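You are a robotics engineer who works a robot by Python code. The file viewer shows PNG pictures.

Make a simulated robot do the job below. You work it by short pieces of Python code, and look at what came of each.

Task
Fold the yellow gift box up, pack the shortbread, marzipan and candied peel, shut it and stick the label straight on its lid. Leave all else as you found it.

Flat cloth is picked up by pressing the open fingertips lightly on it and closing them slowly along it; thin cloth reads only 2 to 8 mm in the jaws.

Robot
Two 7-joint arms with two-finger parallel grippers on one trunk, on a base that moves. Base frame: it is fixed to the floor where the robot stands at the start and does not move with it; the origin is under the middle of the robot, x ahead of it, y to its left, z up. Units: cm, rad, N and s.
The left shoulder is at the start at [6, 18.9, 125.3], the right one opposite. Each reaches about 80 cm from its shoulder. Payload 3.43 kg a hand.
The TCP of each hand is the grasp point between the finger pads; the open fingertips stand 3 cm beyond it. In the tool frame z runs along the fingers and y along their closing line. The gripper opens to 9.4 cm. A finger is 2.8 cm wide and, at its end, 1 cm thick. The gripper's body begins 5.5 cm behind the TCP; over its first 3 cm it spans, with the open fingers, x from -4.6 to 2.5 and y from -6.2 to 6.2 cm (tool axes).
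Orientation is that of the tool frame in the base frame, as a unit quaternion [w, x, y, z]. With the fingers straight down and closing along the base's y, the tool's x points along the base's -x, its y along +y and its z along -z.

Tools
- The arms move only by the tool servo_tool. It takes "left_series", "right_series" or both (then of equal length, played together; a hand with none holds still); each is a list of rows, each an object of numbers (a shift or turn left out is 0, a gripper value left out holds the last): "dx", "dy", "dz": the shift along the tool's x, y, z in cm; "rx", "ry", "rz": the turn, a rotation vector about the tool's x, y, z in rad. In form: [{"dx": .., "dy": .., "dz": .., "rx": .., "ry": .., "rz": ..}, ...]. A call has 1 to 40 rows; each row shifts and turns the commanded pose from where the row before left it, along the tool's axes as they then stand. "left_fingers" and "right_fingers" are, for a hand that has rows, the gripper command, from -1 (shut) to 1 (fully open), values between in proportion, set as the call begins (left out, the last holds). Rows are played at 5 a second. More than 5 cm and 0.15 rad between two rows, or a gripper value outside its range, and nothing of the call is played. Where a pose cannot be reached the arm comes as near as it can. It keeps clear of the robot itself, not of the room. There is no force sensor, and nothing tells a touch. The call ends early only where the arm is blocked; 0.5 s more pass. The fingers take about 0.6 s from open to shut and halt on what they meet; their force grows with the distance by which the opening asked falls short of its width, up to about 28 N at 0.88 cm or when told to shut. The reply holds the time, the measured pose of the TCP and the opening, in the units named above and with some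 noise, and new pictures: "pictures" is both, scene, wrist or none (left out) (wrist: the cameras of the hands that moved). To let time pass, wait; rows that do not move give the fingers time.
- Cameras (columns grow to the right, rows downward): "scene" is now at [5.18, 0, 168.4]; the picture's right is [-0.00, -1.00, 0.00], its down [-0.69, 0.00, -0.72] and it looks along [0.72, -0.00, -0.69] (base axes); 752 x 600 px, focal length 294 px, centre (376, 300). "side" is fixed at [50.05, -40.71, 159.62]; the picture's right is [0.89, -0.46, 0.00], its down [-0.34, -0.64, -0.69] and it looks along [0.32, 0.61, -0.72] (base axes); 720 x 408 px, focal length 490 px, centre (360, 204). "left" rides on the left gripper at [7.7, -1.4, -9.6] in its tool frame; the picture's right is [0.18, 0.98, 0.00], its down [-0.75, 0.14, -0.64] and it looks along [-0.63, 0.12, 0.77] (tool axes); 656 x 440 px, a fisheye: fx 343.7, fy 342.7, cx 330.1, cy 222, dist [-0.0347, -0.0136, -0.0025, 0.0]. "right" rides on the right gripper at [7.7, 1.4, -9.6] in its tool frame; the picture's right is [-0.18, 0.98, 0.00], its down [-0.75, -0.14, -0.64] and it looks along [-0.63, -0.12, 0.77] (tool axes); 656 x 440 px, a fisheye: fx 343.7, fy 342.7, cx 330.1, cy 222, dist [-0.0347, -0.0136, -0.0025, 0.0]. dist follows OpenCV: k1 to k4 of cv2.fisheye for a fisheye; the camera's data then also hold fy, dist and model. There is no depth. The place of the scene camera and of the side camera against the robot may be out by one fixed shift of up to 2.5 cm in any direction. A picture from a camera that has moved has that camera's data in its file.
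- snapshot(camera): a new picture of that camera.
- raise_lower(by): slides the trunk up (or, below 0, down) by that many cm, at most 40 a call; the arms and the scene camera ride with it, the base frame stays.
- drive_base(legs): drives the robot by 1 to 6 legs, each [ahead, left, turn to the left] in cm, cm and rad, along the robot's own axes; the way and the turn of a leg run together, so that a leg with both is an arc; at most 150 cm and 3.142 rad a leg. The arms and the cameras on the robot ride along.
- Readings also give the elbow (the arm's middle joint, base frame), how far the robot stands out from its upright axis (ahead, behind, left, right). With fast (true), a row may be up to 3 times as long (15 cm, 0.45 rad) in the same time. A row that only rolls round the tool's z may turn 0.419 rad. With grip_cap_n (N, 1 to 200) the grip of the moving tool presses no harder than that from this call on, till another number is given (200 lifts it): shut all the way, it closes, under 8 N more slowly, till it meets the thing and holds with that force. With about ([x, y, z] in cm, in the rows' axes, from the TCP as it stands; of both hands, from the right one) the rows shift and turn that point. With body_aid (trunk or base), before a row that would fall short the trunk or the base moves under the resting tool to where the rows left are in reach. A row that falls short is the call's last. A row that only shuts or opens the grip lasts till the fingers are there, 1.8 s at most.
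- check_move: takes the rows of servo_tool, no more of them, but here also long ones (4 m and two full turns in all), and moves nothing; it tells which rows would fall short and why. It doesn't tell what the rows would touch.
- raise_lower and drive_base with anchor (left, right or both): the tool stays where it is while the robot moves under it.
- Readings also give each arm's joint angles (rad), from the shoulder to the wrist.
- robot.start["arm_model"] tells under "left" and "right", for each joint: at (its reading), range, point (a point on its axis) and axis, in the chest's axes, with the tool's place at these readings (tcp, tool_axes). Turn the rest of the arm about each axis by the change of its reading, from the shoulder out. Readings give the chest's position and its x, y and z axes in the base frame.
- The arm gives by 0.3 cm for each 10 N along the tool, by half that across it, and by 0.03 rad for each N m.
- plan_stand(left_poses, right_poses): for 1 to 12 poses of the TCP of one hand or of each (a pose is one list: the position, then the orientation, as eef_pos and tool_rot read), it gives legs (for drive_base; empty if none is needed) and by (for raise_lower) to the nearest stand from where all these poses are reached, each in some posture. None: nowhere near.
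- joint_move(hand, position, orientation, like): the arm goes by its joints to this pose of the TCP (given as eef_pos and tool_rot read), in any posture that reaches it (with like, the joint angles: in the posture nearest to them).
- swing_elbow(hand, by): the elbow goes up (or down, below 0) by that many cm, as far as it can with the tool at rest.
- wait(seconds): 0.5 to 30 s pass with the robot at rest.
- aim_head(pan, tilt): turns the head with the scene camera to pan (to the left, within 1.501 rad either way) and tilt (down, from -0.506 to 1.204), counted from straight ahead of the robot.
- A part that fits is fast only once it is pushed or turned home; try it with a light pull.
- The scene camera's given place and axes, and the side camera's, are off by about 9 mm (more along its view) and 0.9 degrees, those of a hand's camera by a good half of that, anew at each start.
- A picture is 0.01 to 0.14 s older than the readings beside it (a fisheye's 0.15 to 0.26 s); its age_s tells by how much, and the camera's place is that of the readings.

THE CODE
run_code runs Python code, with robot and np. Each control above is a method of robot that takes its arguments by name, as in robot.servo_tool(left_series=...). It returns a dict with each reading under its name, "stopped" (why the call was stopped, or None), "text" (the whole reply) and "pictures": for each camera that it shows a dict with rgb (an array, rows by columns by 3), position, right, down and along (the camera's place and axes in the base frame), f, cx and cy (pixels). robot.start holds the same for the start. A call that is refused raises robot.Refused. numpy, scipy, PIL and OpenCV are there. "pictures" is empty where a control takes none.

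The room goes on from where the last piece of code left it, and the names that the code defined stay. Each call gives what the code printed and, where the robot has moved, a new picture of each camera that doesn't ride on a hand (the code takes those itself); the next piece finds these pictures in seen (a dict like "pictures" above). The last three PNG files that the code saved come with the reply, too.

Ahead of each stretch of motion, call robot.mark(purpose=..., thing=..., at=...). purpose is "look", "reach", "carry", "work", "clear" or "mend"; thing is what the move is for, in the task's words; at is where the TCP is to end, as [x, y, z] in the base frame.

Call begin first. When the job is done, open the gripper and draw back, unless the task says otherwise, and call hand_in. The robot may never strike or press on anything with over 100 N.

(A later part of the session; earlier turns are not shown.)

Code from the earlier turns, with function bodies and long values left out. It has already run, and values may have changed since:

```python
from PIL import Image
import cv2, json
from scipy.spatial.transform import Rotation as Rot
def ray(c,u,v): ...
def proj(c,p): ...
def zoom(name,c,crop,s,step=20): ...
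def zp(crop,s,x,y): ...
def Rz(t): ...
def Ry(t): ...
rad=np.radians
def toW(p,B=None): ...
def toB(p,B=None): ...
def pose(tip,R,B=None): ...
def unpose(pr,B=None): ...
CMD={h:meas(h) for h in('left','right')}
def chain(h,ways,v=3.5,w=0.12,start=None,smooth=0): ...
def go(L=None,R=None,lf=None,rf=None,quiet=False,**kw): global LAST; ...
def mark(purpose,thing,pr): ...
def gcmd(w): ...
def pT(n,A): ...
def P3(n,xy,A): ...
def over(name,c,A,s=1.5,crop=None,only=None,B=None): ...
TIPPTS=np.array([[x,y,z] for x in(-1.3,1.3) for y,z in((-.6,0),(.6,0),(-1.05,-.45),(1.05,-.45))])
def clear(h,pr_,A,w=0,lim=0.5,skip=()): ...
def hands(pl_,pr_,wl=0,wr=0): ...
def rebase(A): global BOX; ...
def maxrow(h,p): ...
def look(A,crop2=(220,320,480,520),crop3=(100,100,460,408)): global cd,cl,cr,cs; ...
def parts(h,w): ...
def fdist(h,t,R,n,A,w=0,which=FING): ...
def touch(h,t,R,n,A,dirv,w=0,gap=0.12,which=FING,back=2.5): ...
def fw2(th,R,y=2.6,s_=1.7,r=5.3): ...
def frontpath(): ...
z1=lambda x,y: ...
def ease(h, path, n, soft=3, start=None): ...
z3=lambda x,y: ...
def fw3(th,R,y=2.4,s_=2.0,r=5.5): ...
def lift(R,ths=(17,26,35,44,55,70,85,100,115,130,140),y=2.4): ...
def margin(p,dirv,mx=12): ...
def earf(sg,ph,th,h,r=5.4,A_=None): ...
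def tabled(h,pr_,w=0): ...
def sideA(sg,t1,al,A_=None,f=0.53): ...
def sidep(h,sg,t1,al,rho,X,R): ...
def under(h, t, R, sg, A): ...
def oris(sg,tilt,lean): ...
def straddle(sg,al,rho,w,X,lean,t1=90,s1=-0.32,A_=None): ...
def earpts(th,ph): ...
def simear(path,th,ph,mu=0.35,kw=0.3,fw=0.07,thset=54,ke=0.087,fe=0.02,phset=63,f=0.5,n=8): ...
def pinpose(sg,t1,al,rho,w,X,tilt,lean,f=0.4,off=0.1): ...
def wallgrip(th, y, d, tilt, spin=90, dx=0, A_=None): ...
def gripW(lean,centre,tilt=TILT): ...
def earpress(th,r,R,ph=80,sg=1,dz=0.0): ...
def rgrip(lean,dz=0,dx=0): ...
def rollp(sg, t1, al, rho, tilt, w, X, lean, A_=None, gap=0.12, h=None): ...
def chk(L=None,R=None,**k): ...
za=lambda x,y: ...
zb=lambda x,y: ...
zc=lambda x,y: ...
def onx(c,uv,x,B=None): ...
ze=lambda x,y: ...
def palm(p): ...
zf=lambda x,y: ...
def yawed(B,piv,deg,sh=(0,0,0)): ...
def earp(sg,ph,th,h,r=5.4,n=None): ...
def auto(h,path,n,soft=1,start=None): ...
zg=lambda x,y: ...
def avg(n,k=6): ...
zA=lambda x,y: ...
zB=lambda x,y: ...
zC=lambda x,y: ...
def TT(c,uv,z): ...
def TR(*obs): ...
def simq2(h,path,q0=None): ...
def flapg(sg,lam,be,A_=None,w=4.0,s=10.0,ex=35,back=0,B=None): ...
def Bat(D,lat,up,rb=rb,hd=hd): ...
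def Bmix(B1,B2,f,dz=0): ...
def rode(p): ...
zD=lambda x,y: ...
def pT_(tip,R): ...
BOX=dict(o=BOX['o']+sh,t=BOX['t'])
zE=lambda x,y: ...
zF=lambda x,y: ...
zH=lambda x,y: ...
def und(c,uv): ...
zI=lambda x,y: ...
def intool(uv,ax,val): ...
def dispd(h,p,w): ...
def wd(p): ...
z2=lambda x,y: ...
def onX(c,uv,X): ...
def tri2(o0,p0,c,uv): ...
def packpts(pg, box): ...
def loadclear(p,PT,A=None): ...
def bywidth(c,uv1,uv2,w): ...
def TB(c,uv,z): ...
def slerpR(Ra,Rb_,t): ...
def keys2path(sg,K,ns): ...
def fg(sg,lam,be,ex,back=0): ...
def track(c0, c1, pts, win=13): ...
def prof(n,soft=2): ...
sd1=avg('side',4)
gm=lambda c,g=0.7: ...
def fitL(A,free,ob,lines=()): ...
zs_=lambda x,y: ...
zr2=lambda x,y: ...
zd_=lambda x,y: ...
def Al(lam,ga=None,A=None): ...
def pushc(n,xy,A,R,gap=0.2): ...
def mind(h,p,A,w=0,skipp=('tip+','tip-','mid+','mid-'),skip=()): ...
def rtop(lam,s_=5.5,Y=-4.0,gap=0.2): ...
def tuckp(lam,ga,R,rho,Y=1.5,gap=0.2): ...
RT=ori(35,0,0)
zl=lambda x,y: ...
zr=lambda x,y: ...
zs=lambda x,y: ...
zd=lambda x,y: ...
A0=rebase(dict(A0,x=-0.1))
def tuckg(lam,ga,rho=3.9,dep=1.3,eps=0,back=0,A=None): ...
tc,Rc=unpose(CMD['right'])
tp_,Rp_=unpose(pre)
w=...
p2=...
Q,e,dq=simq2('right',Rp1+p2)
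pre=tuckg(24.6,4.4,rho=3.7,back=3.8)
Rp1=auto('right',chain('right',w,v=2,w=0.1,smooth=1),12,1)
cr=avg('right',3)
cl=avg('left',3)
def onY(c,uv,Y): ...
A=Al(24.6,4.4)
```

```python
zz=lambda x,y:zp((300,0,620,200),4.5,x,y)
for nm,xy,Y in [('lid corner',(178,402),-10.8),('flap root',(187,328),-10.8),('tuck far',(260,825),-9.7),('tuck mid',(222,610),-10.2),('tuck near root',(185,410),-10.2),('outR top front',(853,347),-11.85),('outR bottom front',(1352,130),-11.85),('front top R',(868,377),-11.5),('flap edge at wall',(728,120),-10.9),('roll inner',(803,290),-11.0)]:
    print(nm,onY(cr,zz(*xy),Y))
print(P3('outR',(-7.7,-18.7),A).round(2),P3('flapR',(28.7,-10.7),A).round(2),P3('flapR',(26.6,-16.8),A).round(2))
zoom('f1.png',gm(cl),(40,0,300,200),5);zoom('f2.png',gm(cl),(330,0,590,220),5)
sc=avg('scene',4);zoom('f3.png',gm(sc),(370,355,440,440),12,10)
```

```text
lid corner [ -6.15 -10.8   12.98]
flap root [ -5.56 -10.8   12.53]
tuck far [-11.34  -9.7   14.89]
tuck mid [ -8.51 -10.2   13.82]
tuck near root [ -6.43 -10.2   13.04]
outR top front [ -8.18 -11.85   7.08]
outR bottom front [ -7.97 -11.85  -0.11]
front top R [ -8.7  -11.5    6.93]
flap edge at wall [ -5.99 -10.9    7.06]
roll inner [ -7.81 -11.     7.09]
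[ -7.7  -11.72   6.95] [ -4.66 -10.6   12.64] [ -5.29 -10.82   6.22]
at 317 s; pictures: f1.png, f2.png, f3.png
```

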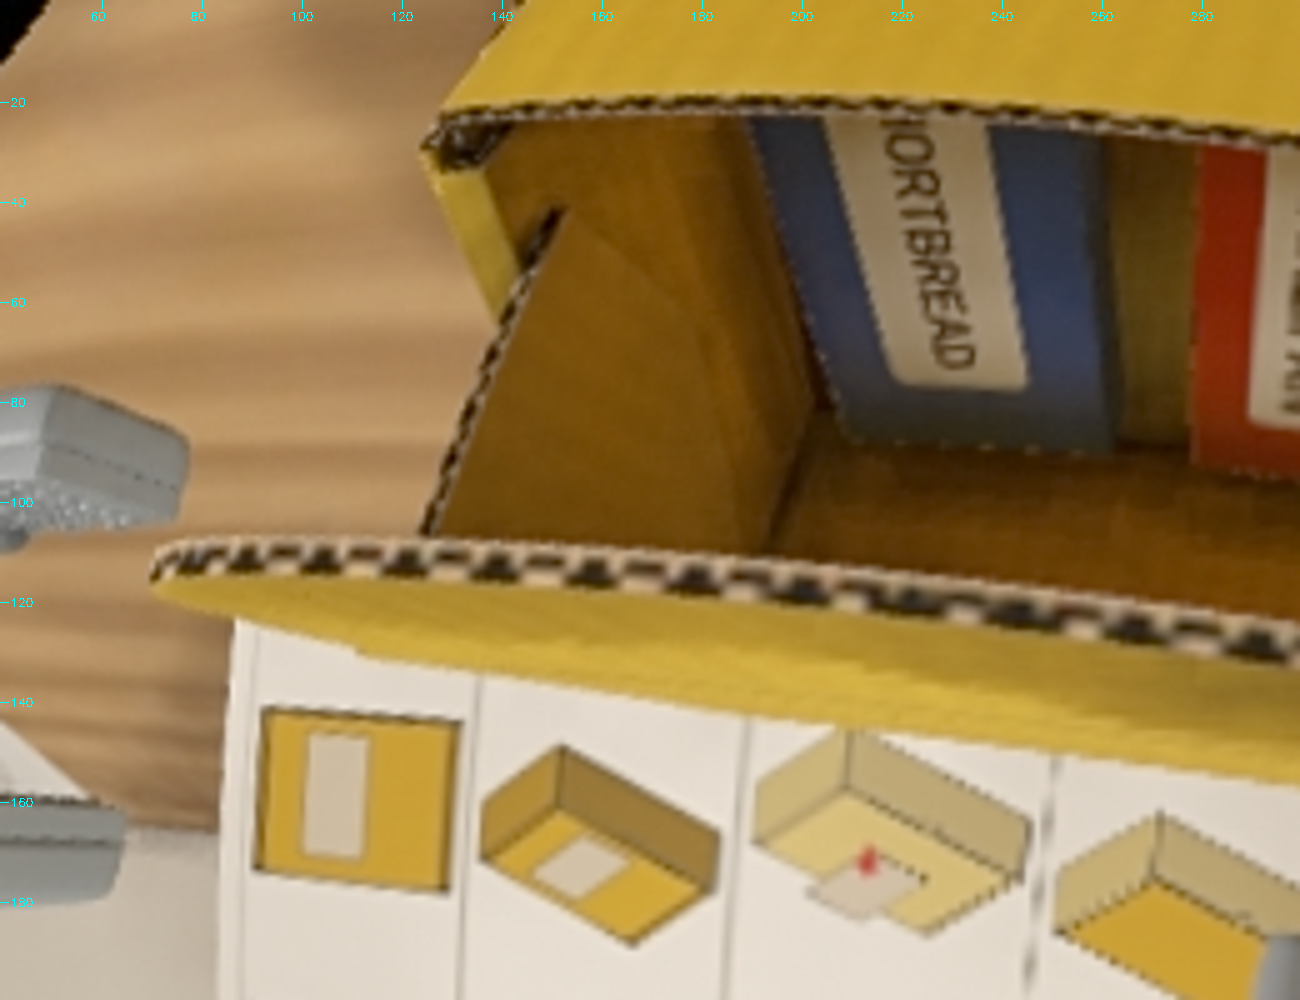

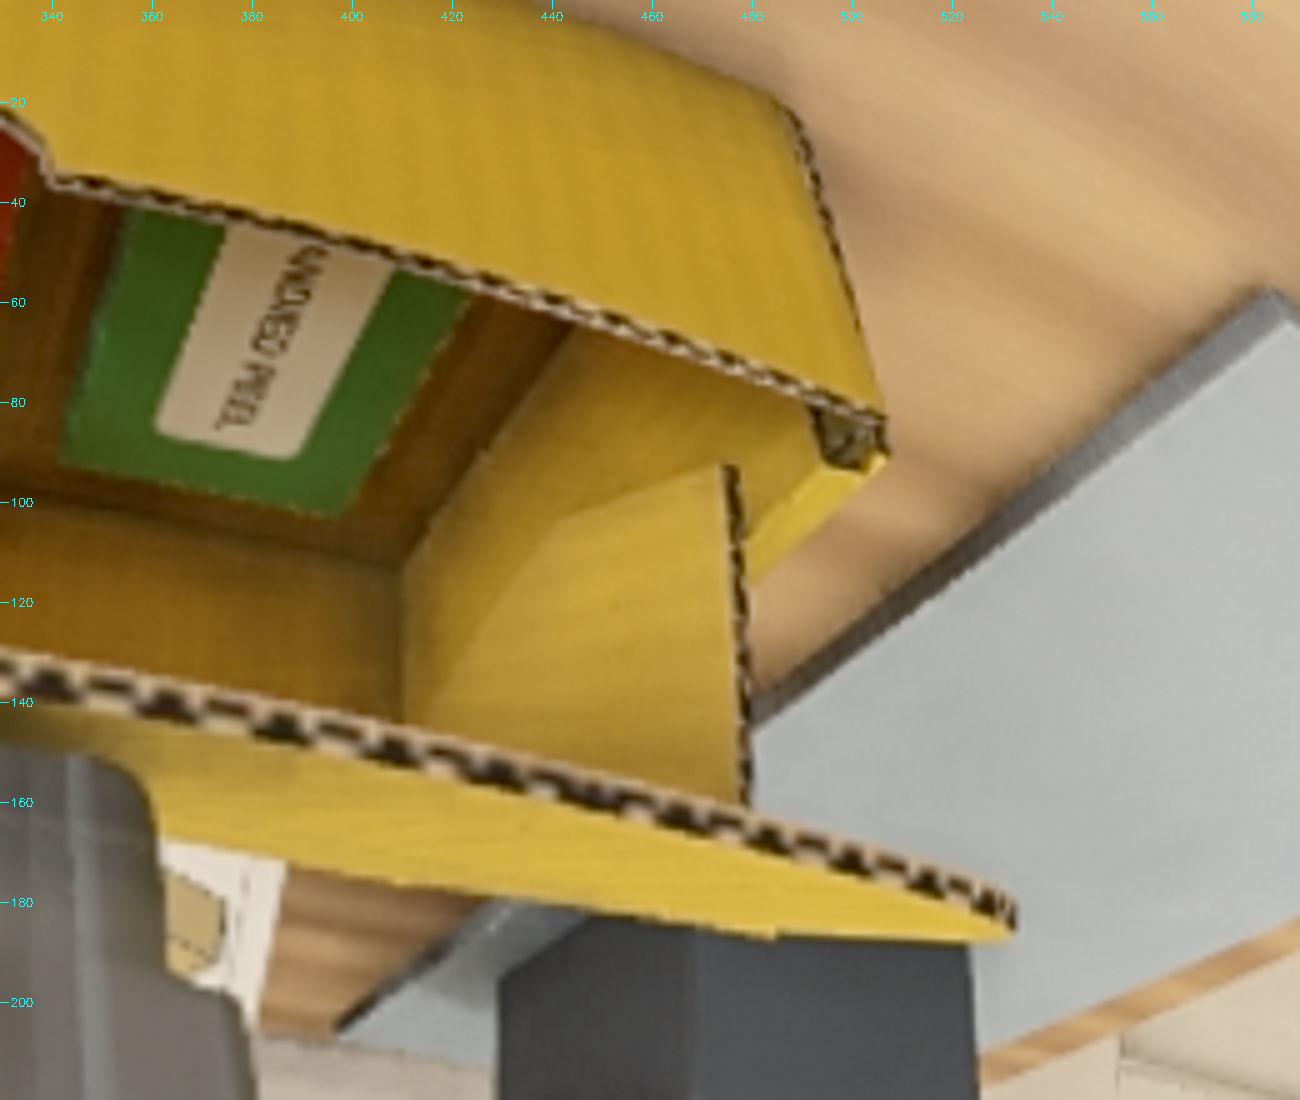

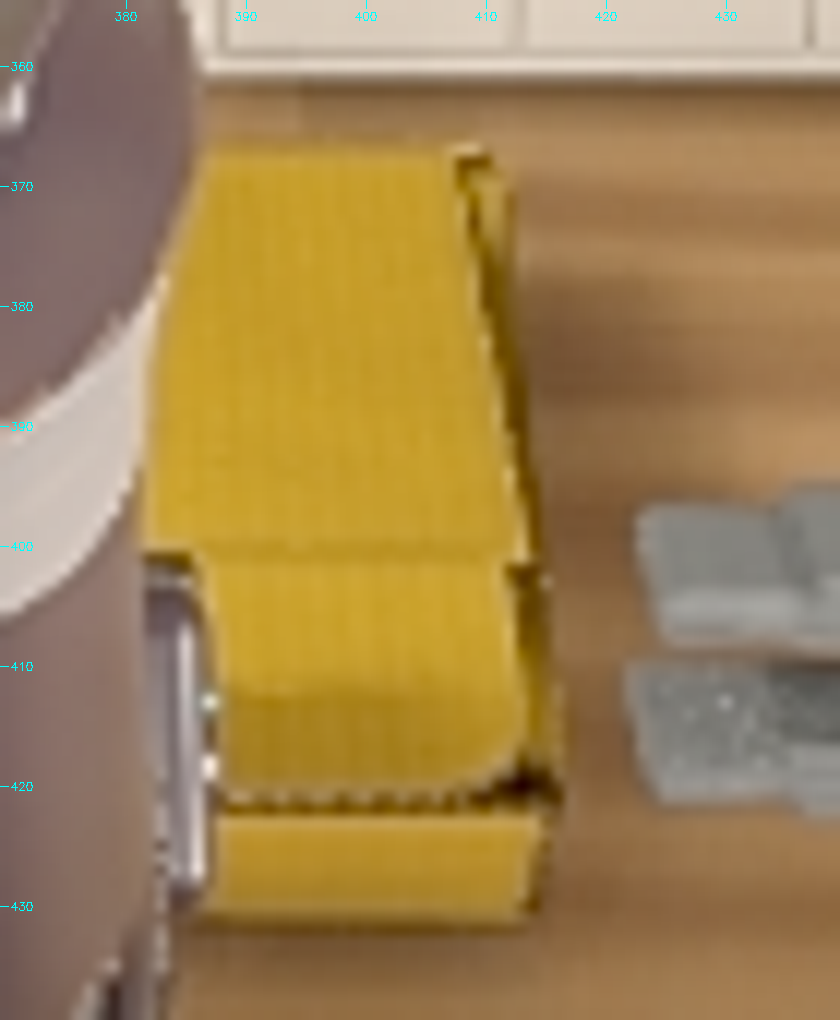

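```python
A0=rebase(dict(A0,x=-0.45));A0['back']=86.4;A0['front']=86.7
print(P3('lid',(29.4,0),Al(23.4)).round(2))
RHO=4.1;DEP=1.4
g0=tuckg(23.4,2.8,rho=RHO,dep=DEP)
mark('reach','front tuck of the lid',g0)
go(R=chain('right',[(*g0,3)]),rf=gcmd(2.0))
go(R=[g0]*3,rf=-1,grip_cap_n=200)
A=Al(23.4,2.8)
look(A,crop2=(280,320,460,470),crop3=(60,20,300,220))
```

```text
box in T [14.37 52.49  0.  ] 0.4
[-5.49  0.   12.74]
left tip [-7.7   1.48 15.32] err [ 0.07 -0.02  0.02] rot [ 0.1 -0.3  0.1] open 0.03 q [-0.79  0.42  0.48  2.22  0.84 -0.6  -0.04]
right tip [-9.26 -8.6  14.01] err [ 0.04  0.2  -0.28] rot [-0.2 -0.1 -0.1] open 2.01 q [ 0.42  1.16  0.48  1.52 -2.   -1.56 -1.23]
left tip [-7.71  1.49 15.3 ] err [ 0.06 -0.01  0.  ] rot [ 0.  -0.3  0.1] open 0.03 q [-0.79  0.42  0.48  2.22  0.83 -0.6  -0.04]
right tip [-9.28 -8.67 14.04] err [ 0.01  0.13 -0.25] rot [ 0.  -0.1 -0.2] open 0.17 q [ 0.42  1.17  0.48  1.52 -2.   -1.56 -1.23]
at 319 s; pictures: scene, side, o1.png, o2.png, o3.png
```

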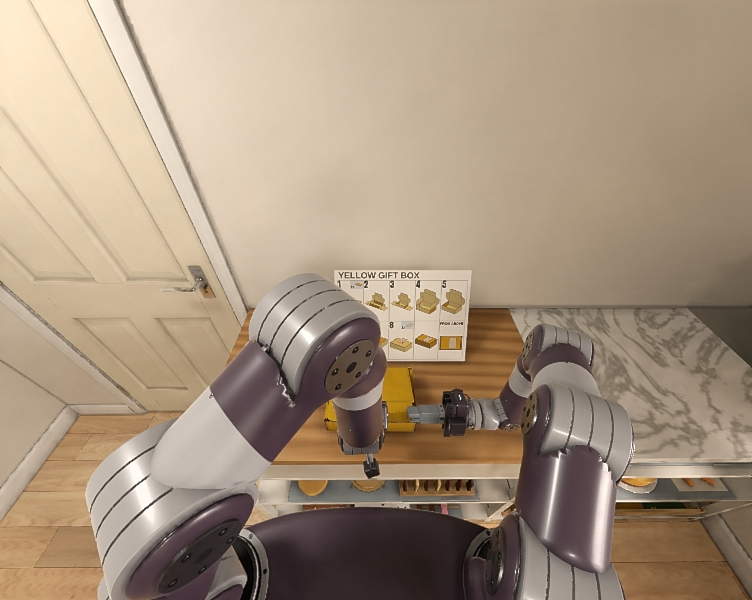

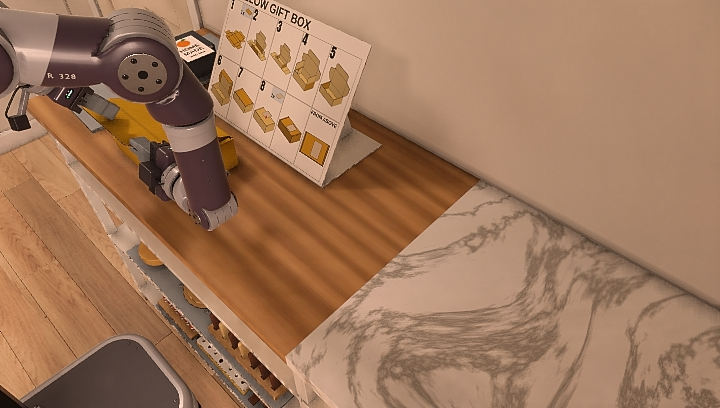

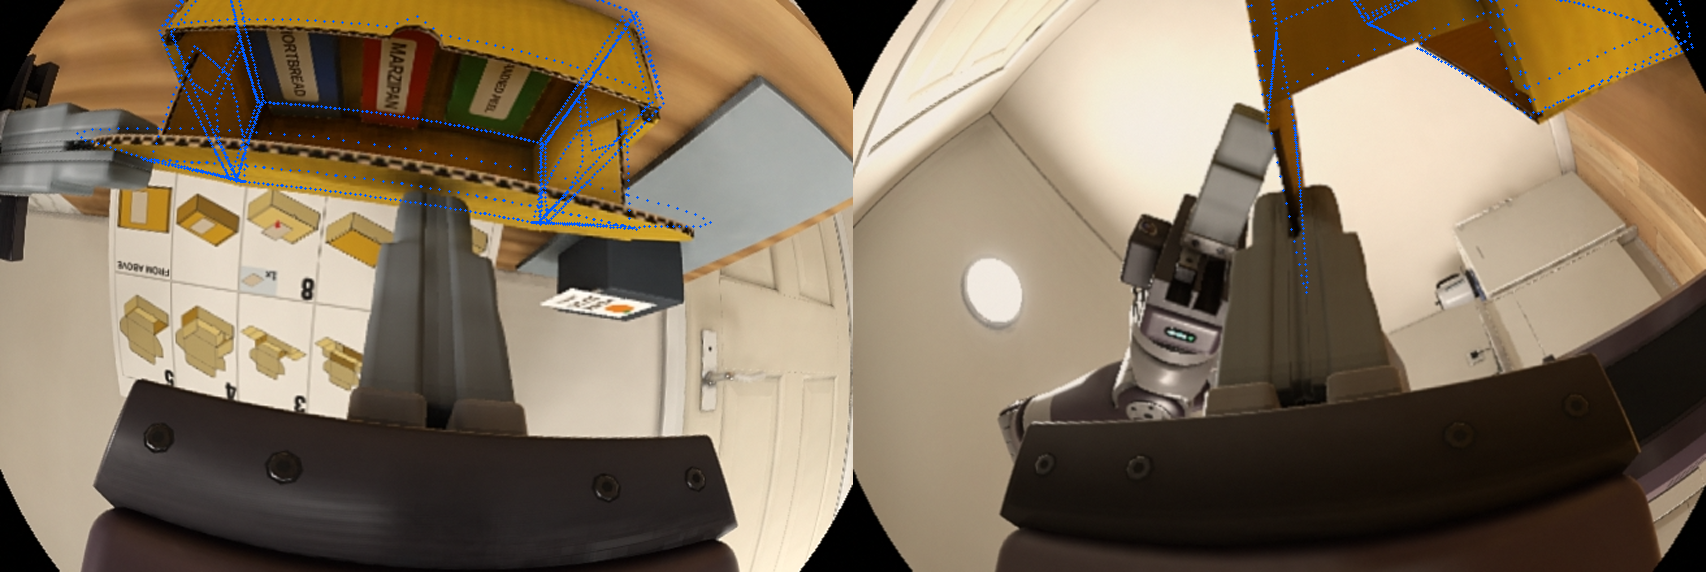

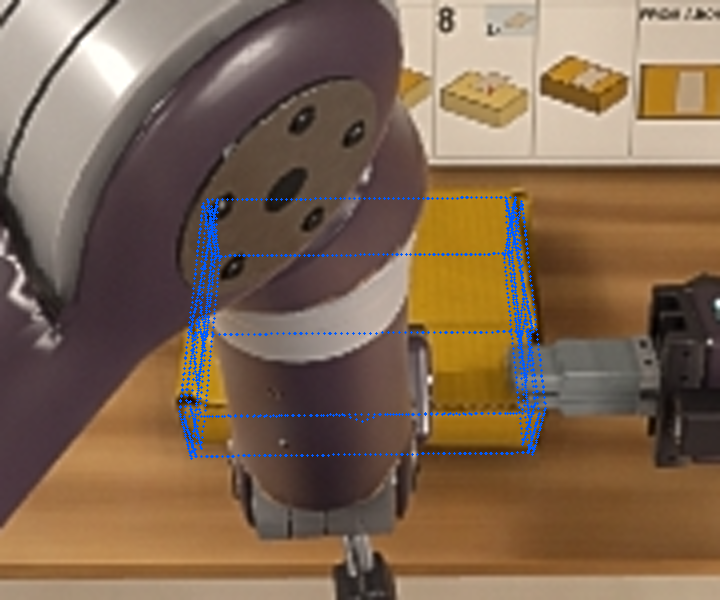

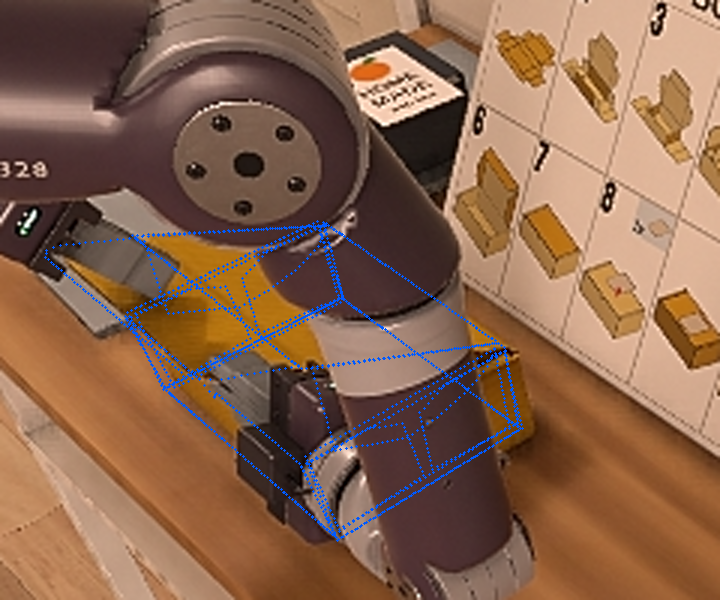

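```python
def ltop(lam,s_=12.3,Y=1.0,gap=0.25): return pushc('lid',(14.65+s_,Y),Al(lam),RT,gap)
u=prof(14,2)
ks=[(23.4+5.6*np.clip((t-0.08)/0.6,0,1),2.8+(94-2.8)*t) for t in u]
Rr=[tuckg(l,g,rho=RHO,dep=DEP) for l,g in ks]
hv=ltop(29,gap=0.9);print(unpose(hv)[0])
Ll=chain('left',[(*pose((-7.3,1.5,16.6),RT),1),(*pose((-4.3,1.2,16.7),RT),2),(*hv,2)])
Ll=Ll+[Ll[-1]]*(len(Rr)-len(Ll))
print(maxrow('right',Rr),[mind('left',p,Al(*k),0,skipp=()) for p,k in zip(Ll,ks)][:9],min(hands(a,b,0,0.2) for a,b in zip(Ll,Rr)))
print([clear('right',p,Al(*k),0.2,0.5,skip=('tuck',)) for p,k in zip(Rr,ks)][-3:])
chk(L=Ll,R=Rr)
mark('work','front tuck of the lid',Rr[-1])
go(L=Ll,R=Rr)
A=Al(*ks[-1])
look(A,crop2=(280,320,460,470),crop3=(60,20,300,220))
```

```text
[-1.21392292  1.         14.38205387]
(np.float64(0.52), np.float64(0.127)) [(2.1, 'tip+/tuck'), (2.8, 'tip+/tuck'), (3.1, 'tip+/lid'), (2.2, 'tip+/lid'), (1.7, 'tip+/lid'), (1.5, 'tip+/lid'), (1.3, 'tip+/lid'), (1.2, 'tip+/lid'), (1.0, 'tip+/lid')] (7.3, 'body', 'tip-')
[[], ['mid+/flapR 0.4'], ['tip+/flapR 0.4', 'mid+/flapR 0.4']]
every row is in reach
left tip [-1.15  0.94 14.62] err [ 0.06 -0.06  0.23] rot [ 0.2 -0.6  0.1] open 0.03 q [-0.65  0.54  0.4   2.06  0.82 -0.51 -0.19]
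right tip [-6.75 -8.71  9.95] err [-0.06  0.09 -0.42] rot [-1.   0.7  0.5] open 0.17 q [ 0.38  1.25  0.59  1.2  -1.97 -1.59 -2.6 ]
at 322 s; pictures: scene, side, o1.png, o2.png, o3.png
```

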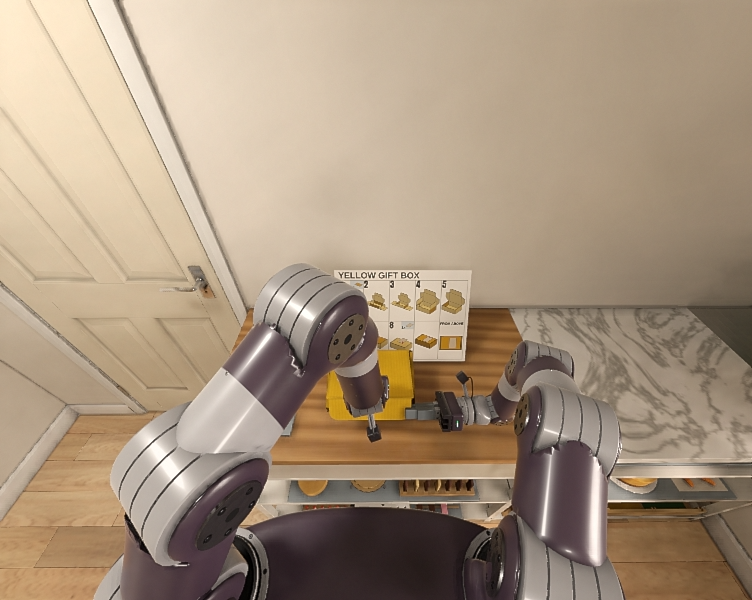

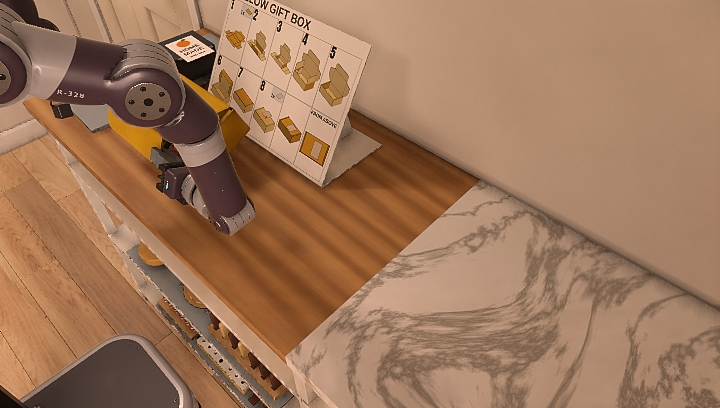

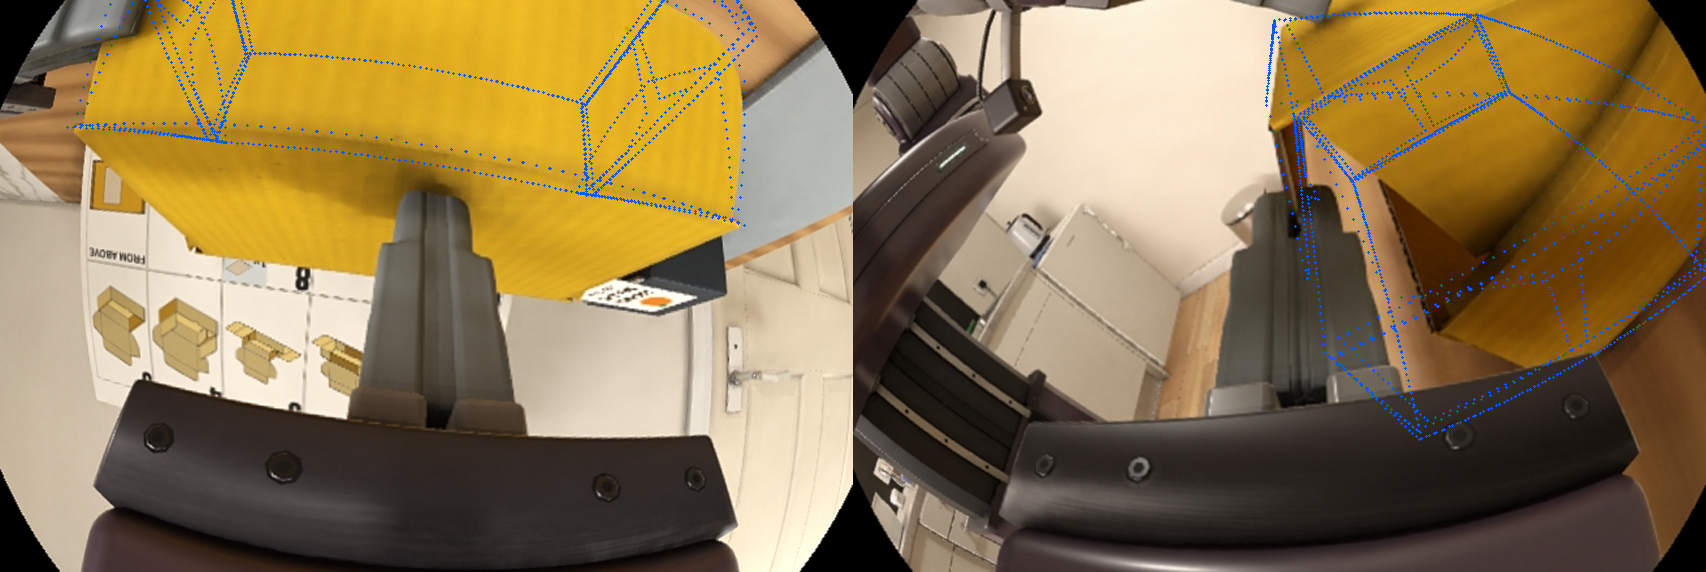

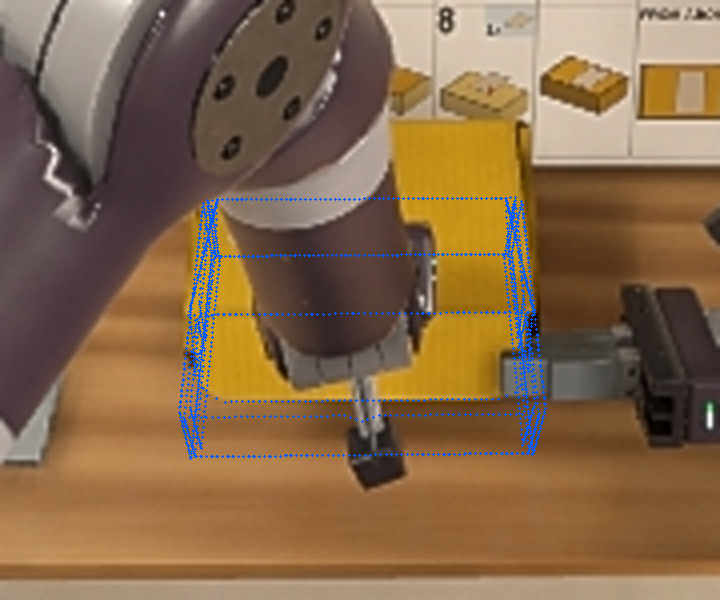

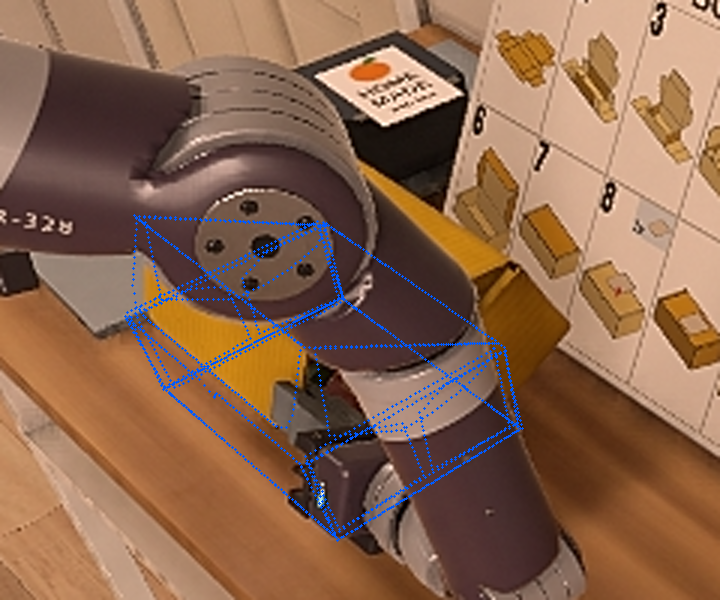

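```python
cl=avg('left',3);cr=avg('right',3);sd=avg('side',4);sc=avg('scene',4)
zoom('f1.png',gm(cr,0.55),(300,0,656,320),3.5)
zoom('f2.png',gm(sd,0.55),(90,60,270,210),7,10)
zoom('f3.png',gm(sc),(315,335,440,440),9,10)
A=dict(Al(29,65),pivot=-7.7,tilt=-30,x=4)
ob=[(cr,'outR',(-7.7,-18.7),zr(1447,328)),(cr,'lid',(29.6,-10.7),zr(1272,127)),(cl,'lid',(29.4,-10.6),zl(78,130)),(cl,'lid',(29.4,10.6),zl(738,228)),(cl,'lid',(14.65,-10.6),zl(200,248)),(cl,'lid',(14.65,10.6),zl(585,300)),(sc,'lid',(14.65,-10.6),zs(515,122)),(sd,'outR',(7.7,-11.6),zd(570,328)),(sd,'outR',(7.7,-18.7),zd(522,268))]
ln=[(sc,'tuck',(35.9,-9),(35.9,9),zs(450,400)),(cr,'front',(-14.65,-11),(-14.65,11),zr(1400,235)),(cr,'flapR',(28.7,-10.7),(26.6,-16.8),zr(1350,160)),(cr,'tuck',(29.4,-10.2),(33,-10.2),zr(1292,190))]
A2=fitL(A,['x','y','yaw','tilt','lid','tuck'],ob,ln)
```

```text
{'x': 6.57, 'y': -0.25, 'yaw': -0.11, 'tilt': 25.94, 'lid': 65.32, 'tuck': 65.93} lam 28.3 res [ -1.9   0.   -1.4  -1.3  -7.4  -9.1  -0.6 -10.8   3.    1.4 -19.1  -1.8
  -0.2   1.1  -2.2  -1.4  -3.4   0.2   0.8  -2.   12.2   0.2]
at 322 s; pictures: f1.png, f2.png, f3.png
```

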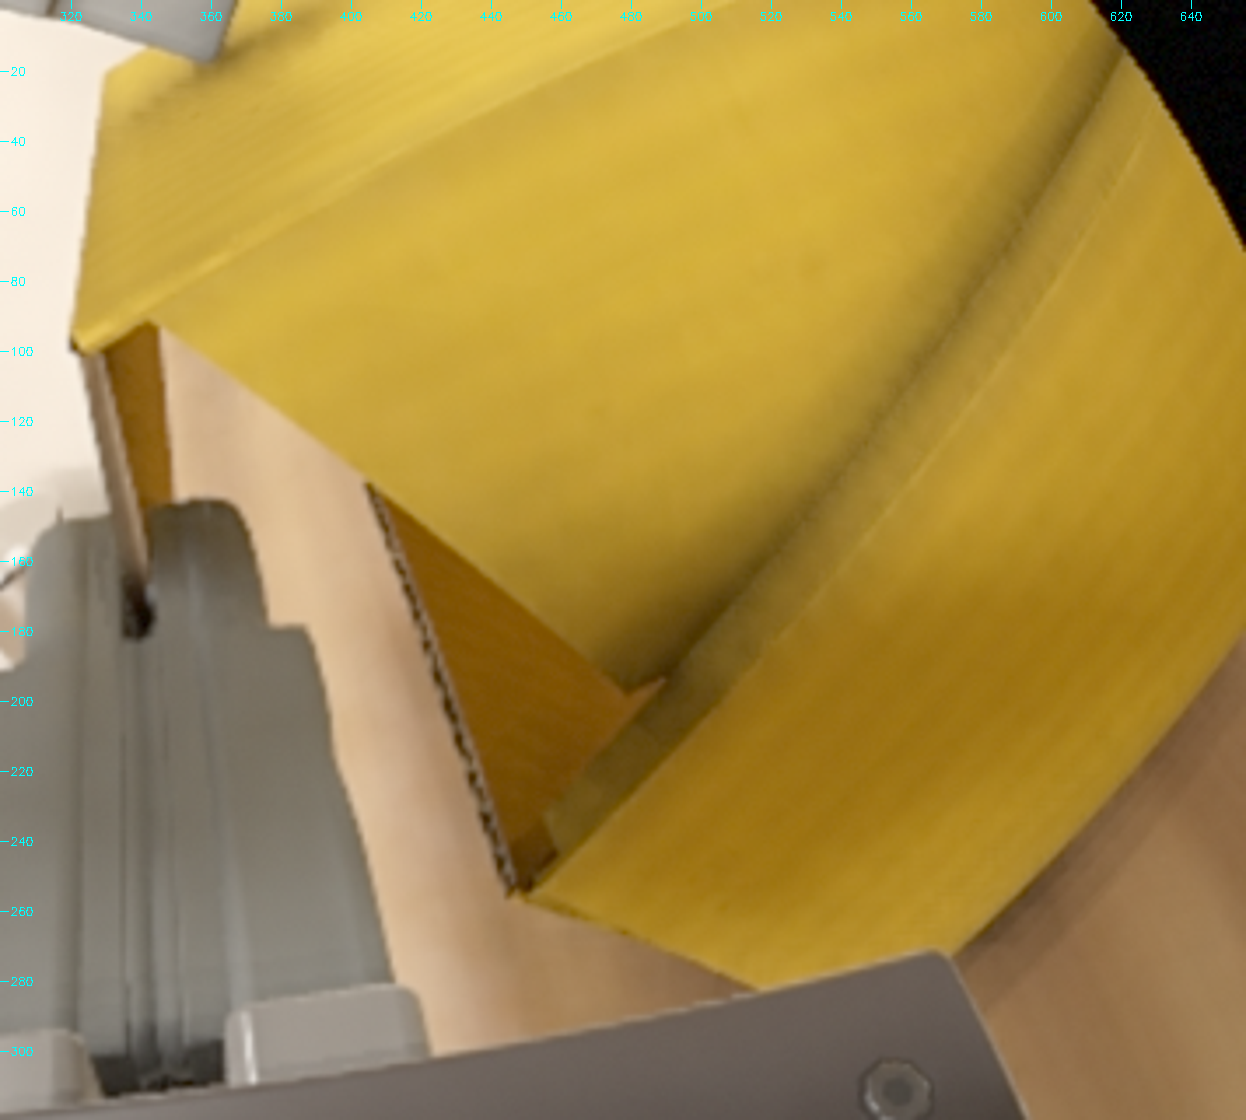

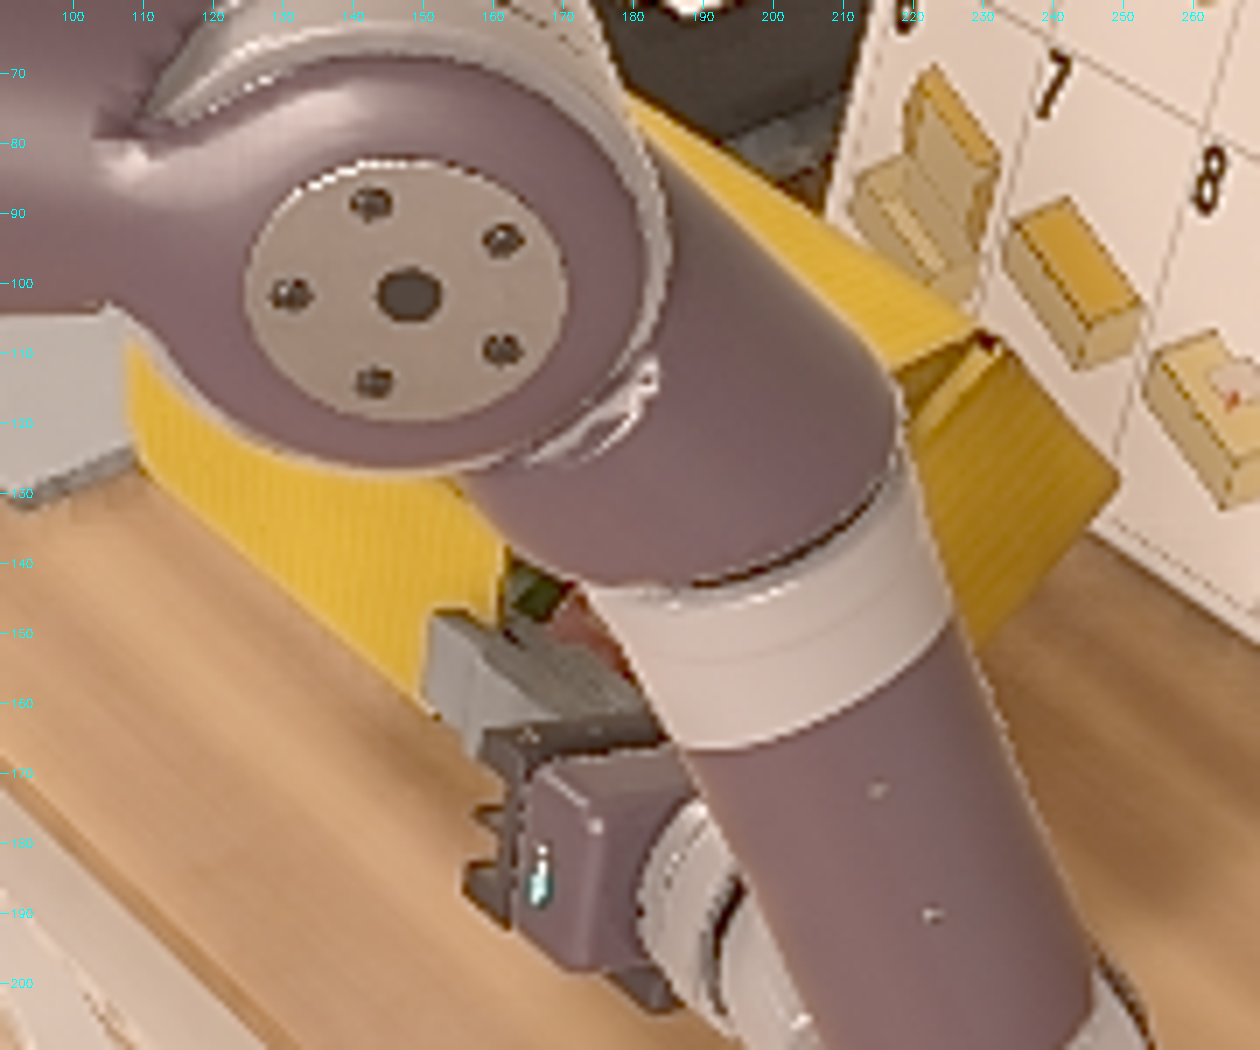

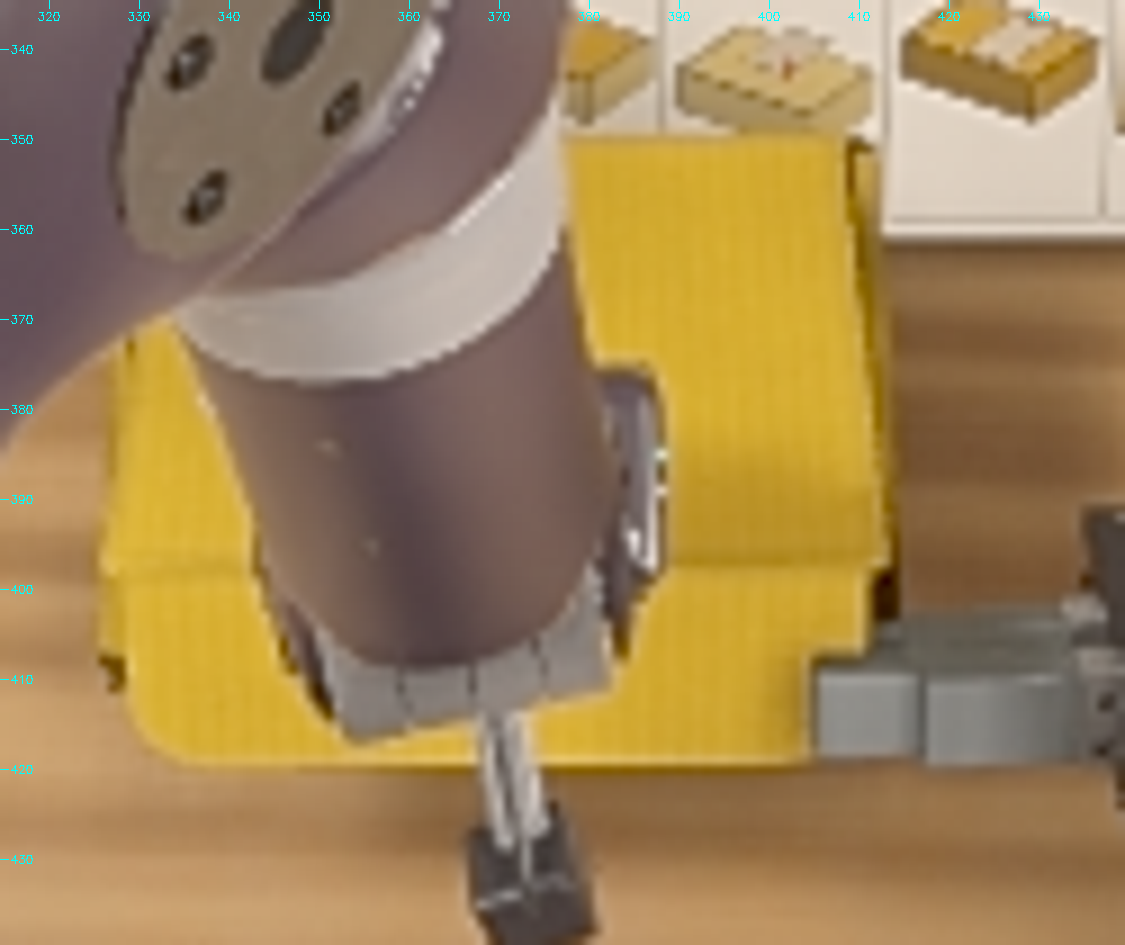

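```python
PK={'red':((-4.9,6.4),(-2.3,1.8),1.4),'green':((-5.4,4.5),(3.2,8.6),1.5),'blue':((-6.5,6.3),(-9.7,-4.3),1.5)}
def drawpk(a,c,A,crop,s_,dx,col,off=(0,0)):
    Rp,tp=pT('base',A)
    for k,((x0,x1),(y0,y1),h) in PK.items():
        d=dx if dx is not None else -7.55-x0
        Pn=np.array([[x0+d,y0,h],[x1+d,y0,h],[x1+d,y1,h],[x0+d,y1,h],[x0+d,y0,h],[x0+d,y0,-0.1],[x1+d,y0,-0.1]])+[0,0,0.15]
        uv=(proj(c,toW(Pn@Rp.T+tp))+off+.5-crop[:2])*s_
        cv2.polylines(a,[uv.astype(np.int32)],False,col,1)
sd=avg('side',8);crop=(145,120,205,175)
base_=cv2.resize(gm(sd,0.5)['rgb'].astype(np.uint8)[crop[1]:crop[3],crop[0]:crop[2]],None,fx=12,fy=12,interpolation=cv2.INTER_CUBIC)
a=base_.copy();drawpk(a,sd,A2,crop,12,0,(0,255,255),off=(2,1));drawpk(a,sd,A2,crop,12,None,(255,0,255),off=(2,1))
Image.fromarray(np.hstack([base_,a])).save('f1.png')
crop=(100,90,250,210)
a=cv2.resize(gm(sd1,0.6)['rgb'].astype(np.uint8)[crop[1]:crop[3],crop[0]:crop[2]],None,fx=7,fy=7,interpolation=cv2.INTER_CUBIC)
Bk=BOX;BOX=dict(o=np.array([51.89121753,50.02091671,88.46]),t=0.33079252680319093);drawpk(a,sd1,A0,crop,7,0,(0,255,255),off=(2,1));BOX=Bk
Image.fromarray(a).save('f2.png')
a=over(None,cr,A2,2);drawpk(a,cr,A2,(0,0,656,440),2,0,(0,255,255));drawpk(a,cr,A2,(0,0,656,440),2,None,(255,0,255));Image.fromarray(a).save('f3.png')
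```

```text
at 322 s; pictures: f1.png, f2.png, f3.png
```

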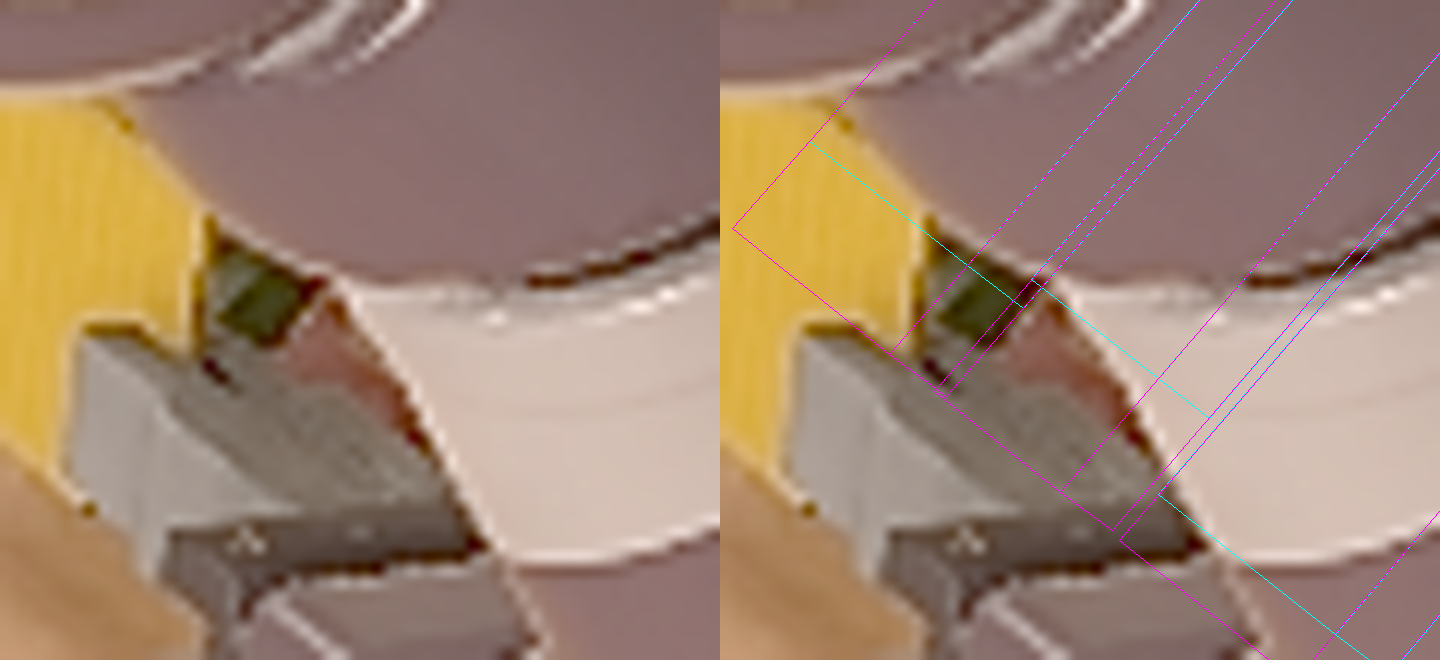

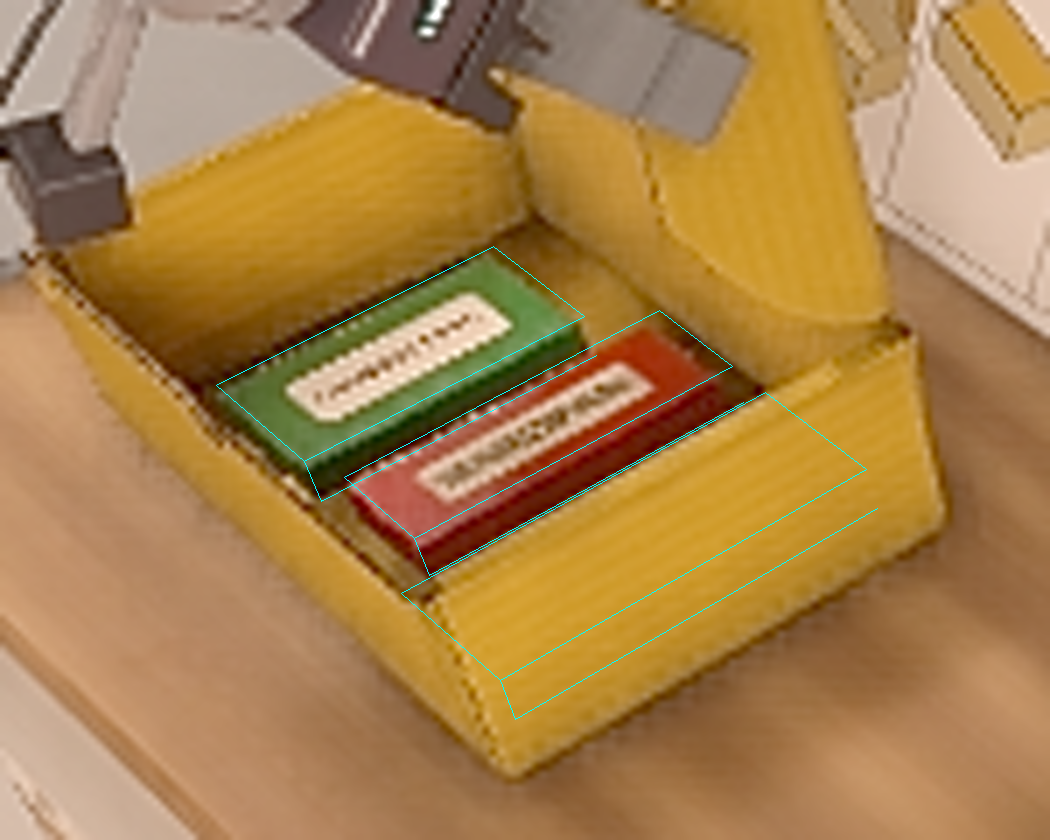

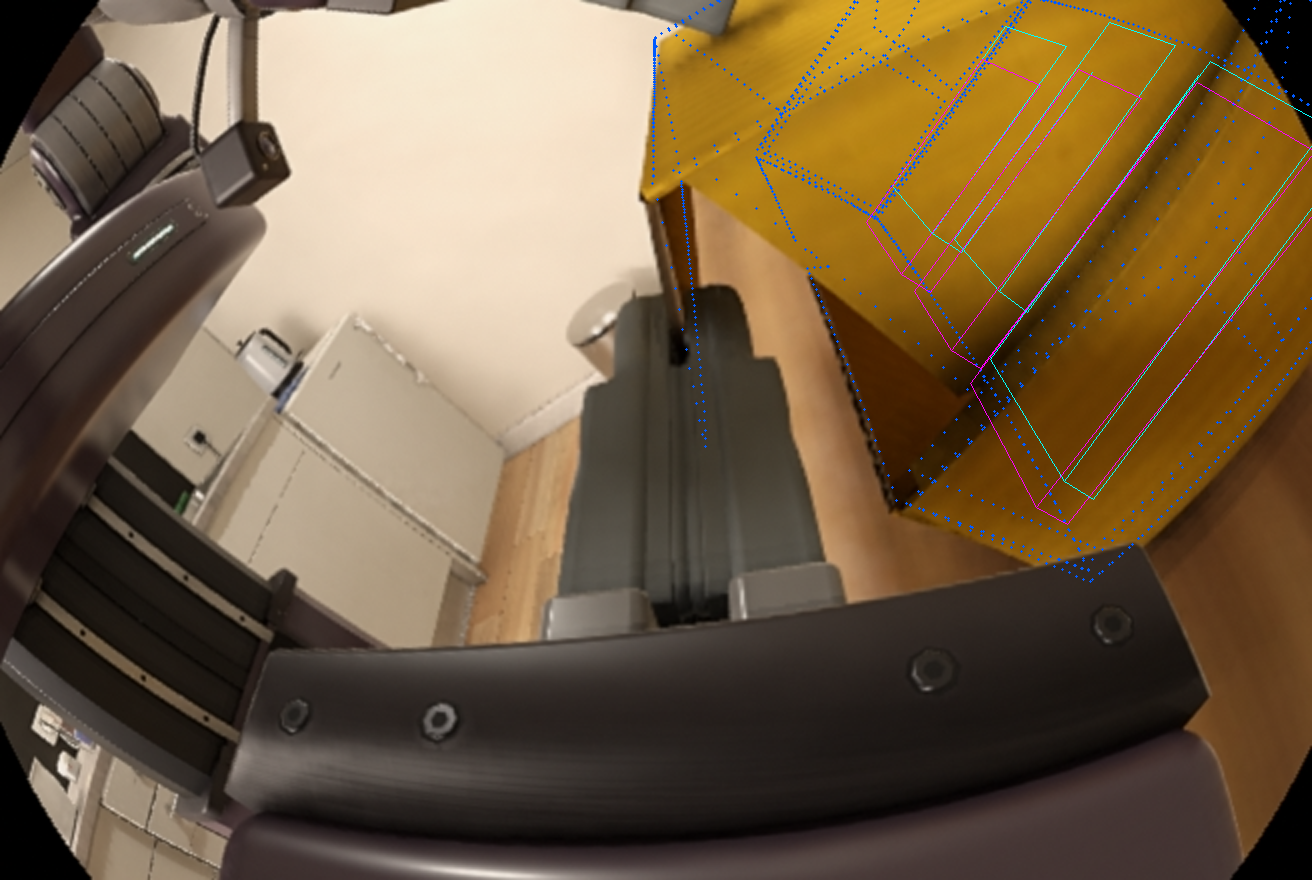

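```python
cre=P3('lid',(29.4,0),Al(27.6));print(cre)
def lidpt(labs,s_,gap):
    u_=np.array([np.cos(rad(labs)),0,-np.sin(rad(labs))]);n_=np.array([np.sin(rad(labs)),0,np.cos(rad(labs))])
    Q=TIPPTS@RT.T;d=-Q@n_;c=Q[d>d.max()-0.12].mean(0)
    return pose(cre+(14.75-s_)*u_+gap*n_-c+[0,1,0],RT)
print(unpose(CMD['left'])[0],unpose(lidpt(2,11.4,0.05))[0])
u=prof(10,1)
Ll=[lidpt(2+25.6*t,11.4-2.9*min(1,t*1.4),0.05-0.05*t) for t in u]
print([unpose(p)[0].round(1) for p in Ll]);chk(L=Ll)
mark('mend','gift box',Ll[-1])
go(L=Ll)
A=Al(27.6,92)
look(A,crop2=(280,320,460,470),crop3=(60,20,300,220))
```

```text
[-5.02882963  0.         13.71970495]
[-1.21392292  1.         14.38205387] [-0.61422773  1.         14.39841055]
[array([-0.4,  1. , 14.3]), array([ 0. ,  1. , 14.1]), array([ 0.5,  1. , 13.8]), array([ 0.9,  1. , 13.5]), array([ 1.2,  1. , 13.1]), array([ 1.6,  1. , 12.7]), array([ 1.9,  1. , 12.3]), array([ 1.8,  1. , 12. ]), array([ 1.6,  1. , 11.7]), array([ 1.6,  1. , 11.6])]
every row is in reach
left tip [ 1.91  0.87 11.98] err [ 0.33 -0.13  0.41] rot [-0.1 -1.   0.1] open 0.03 q [-0.59  0.65  0.41  1.93  0.76 -0.51 -0.18]
right tip [-6.58 -8.72  9.97] err [ 0.11  0.08 -0.4 ] rot [-0.5  0.6  0.1] open 0.17 q [ 0.38  1.25  0.59  1.2  -1.97 -1.6  -2.61]
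at 324 s; pictures: scene, side, o1.png, o2.png, o3.png
```

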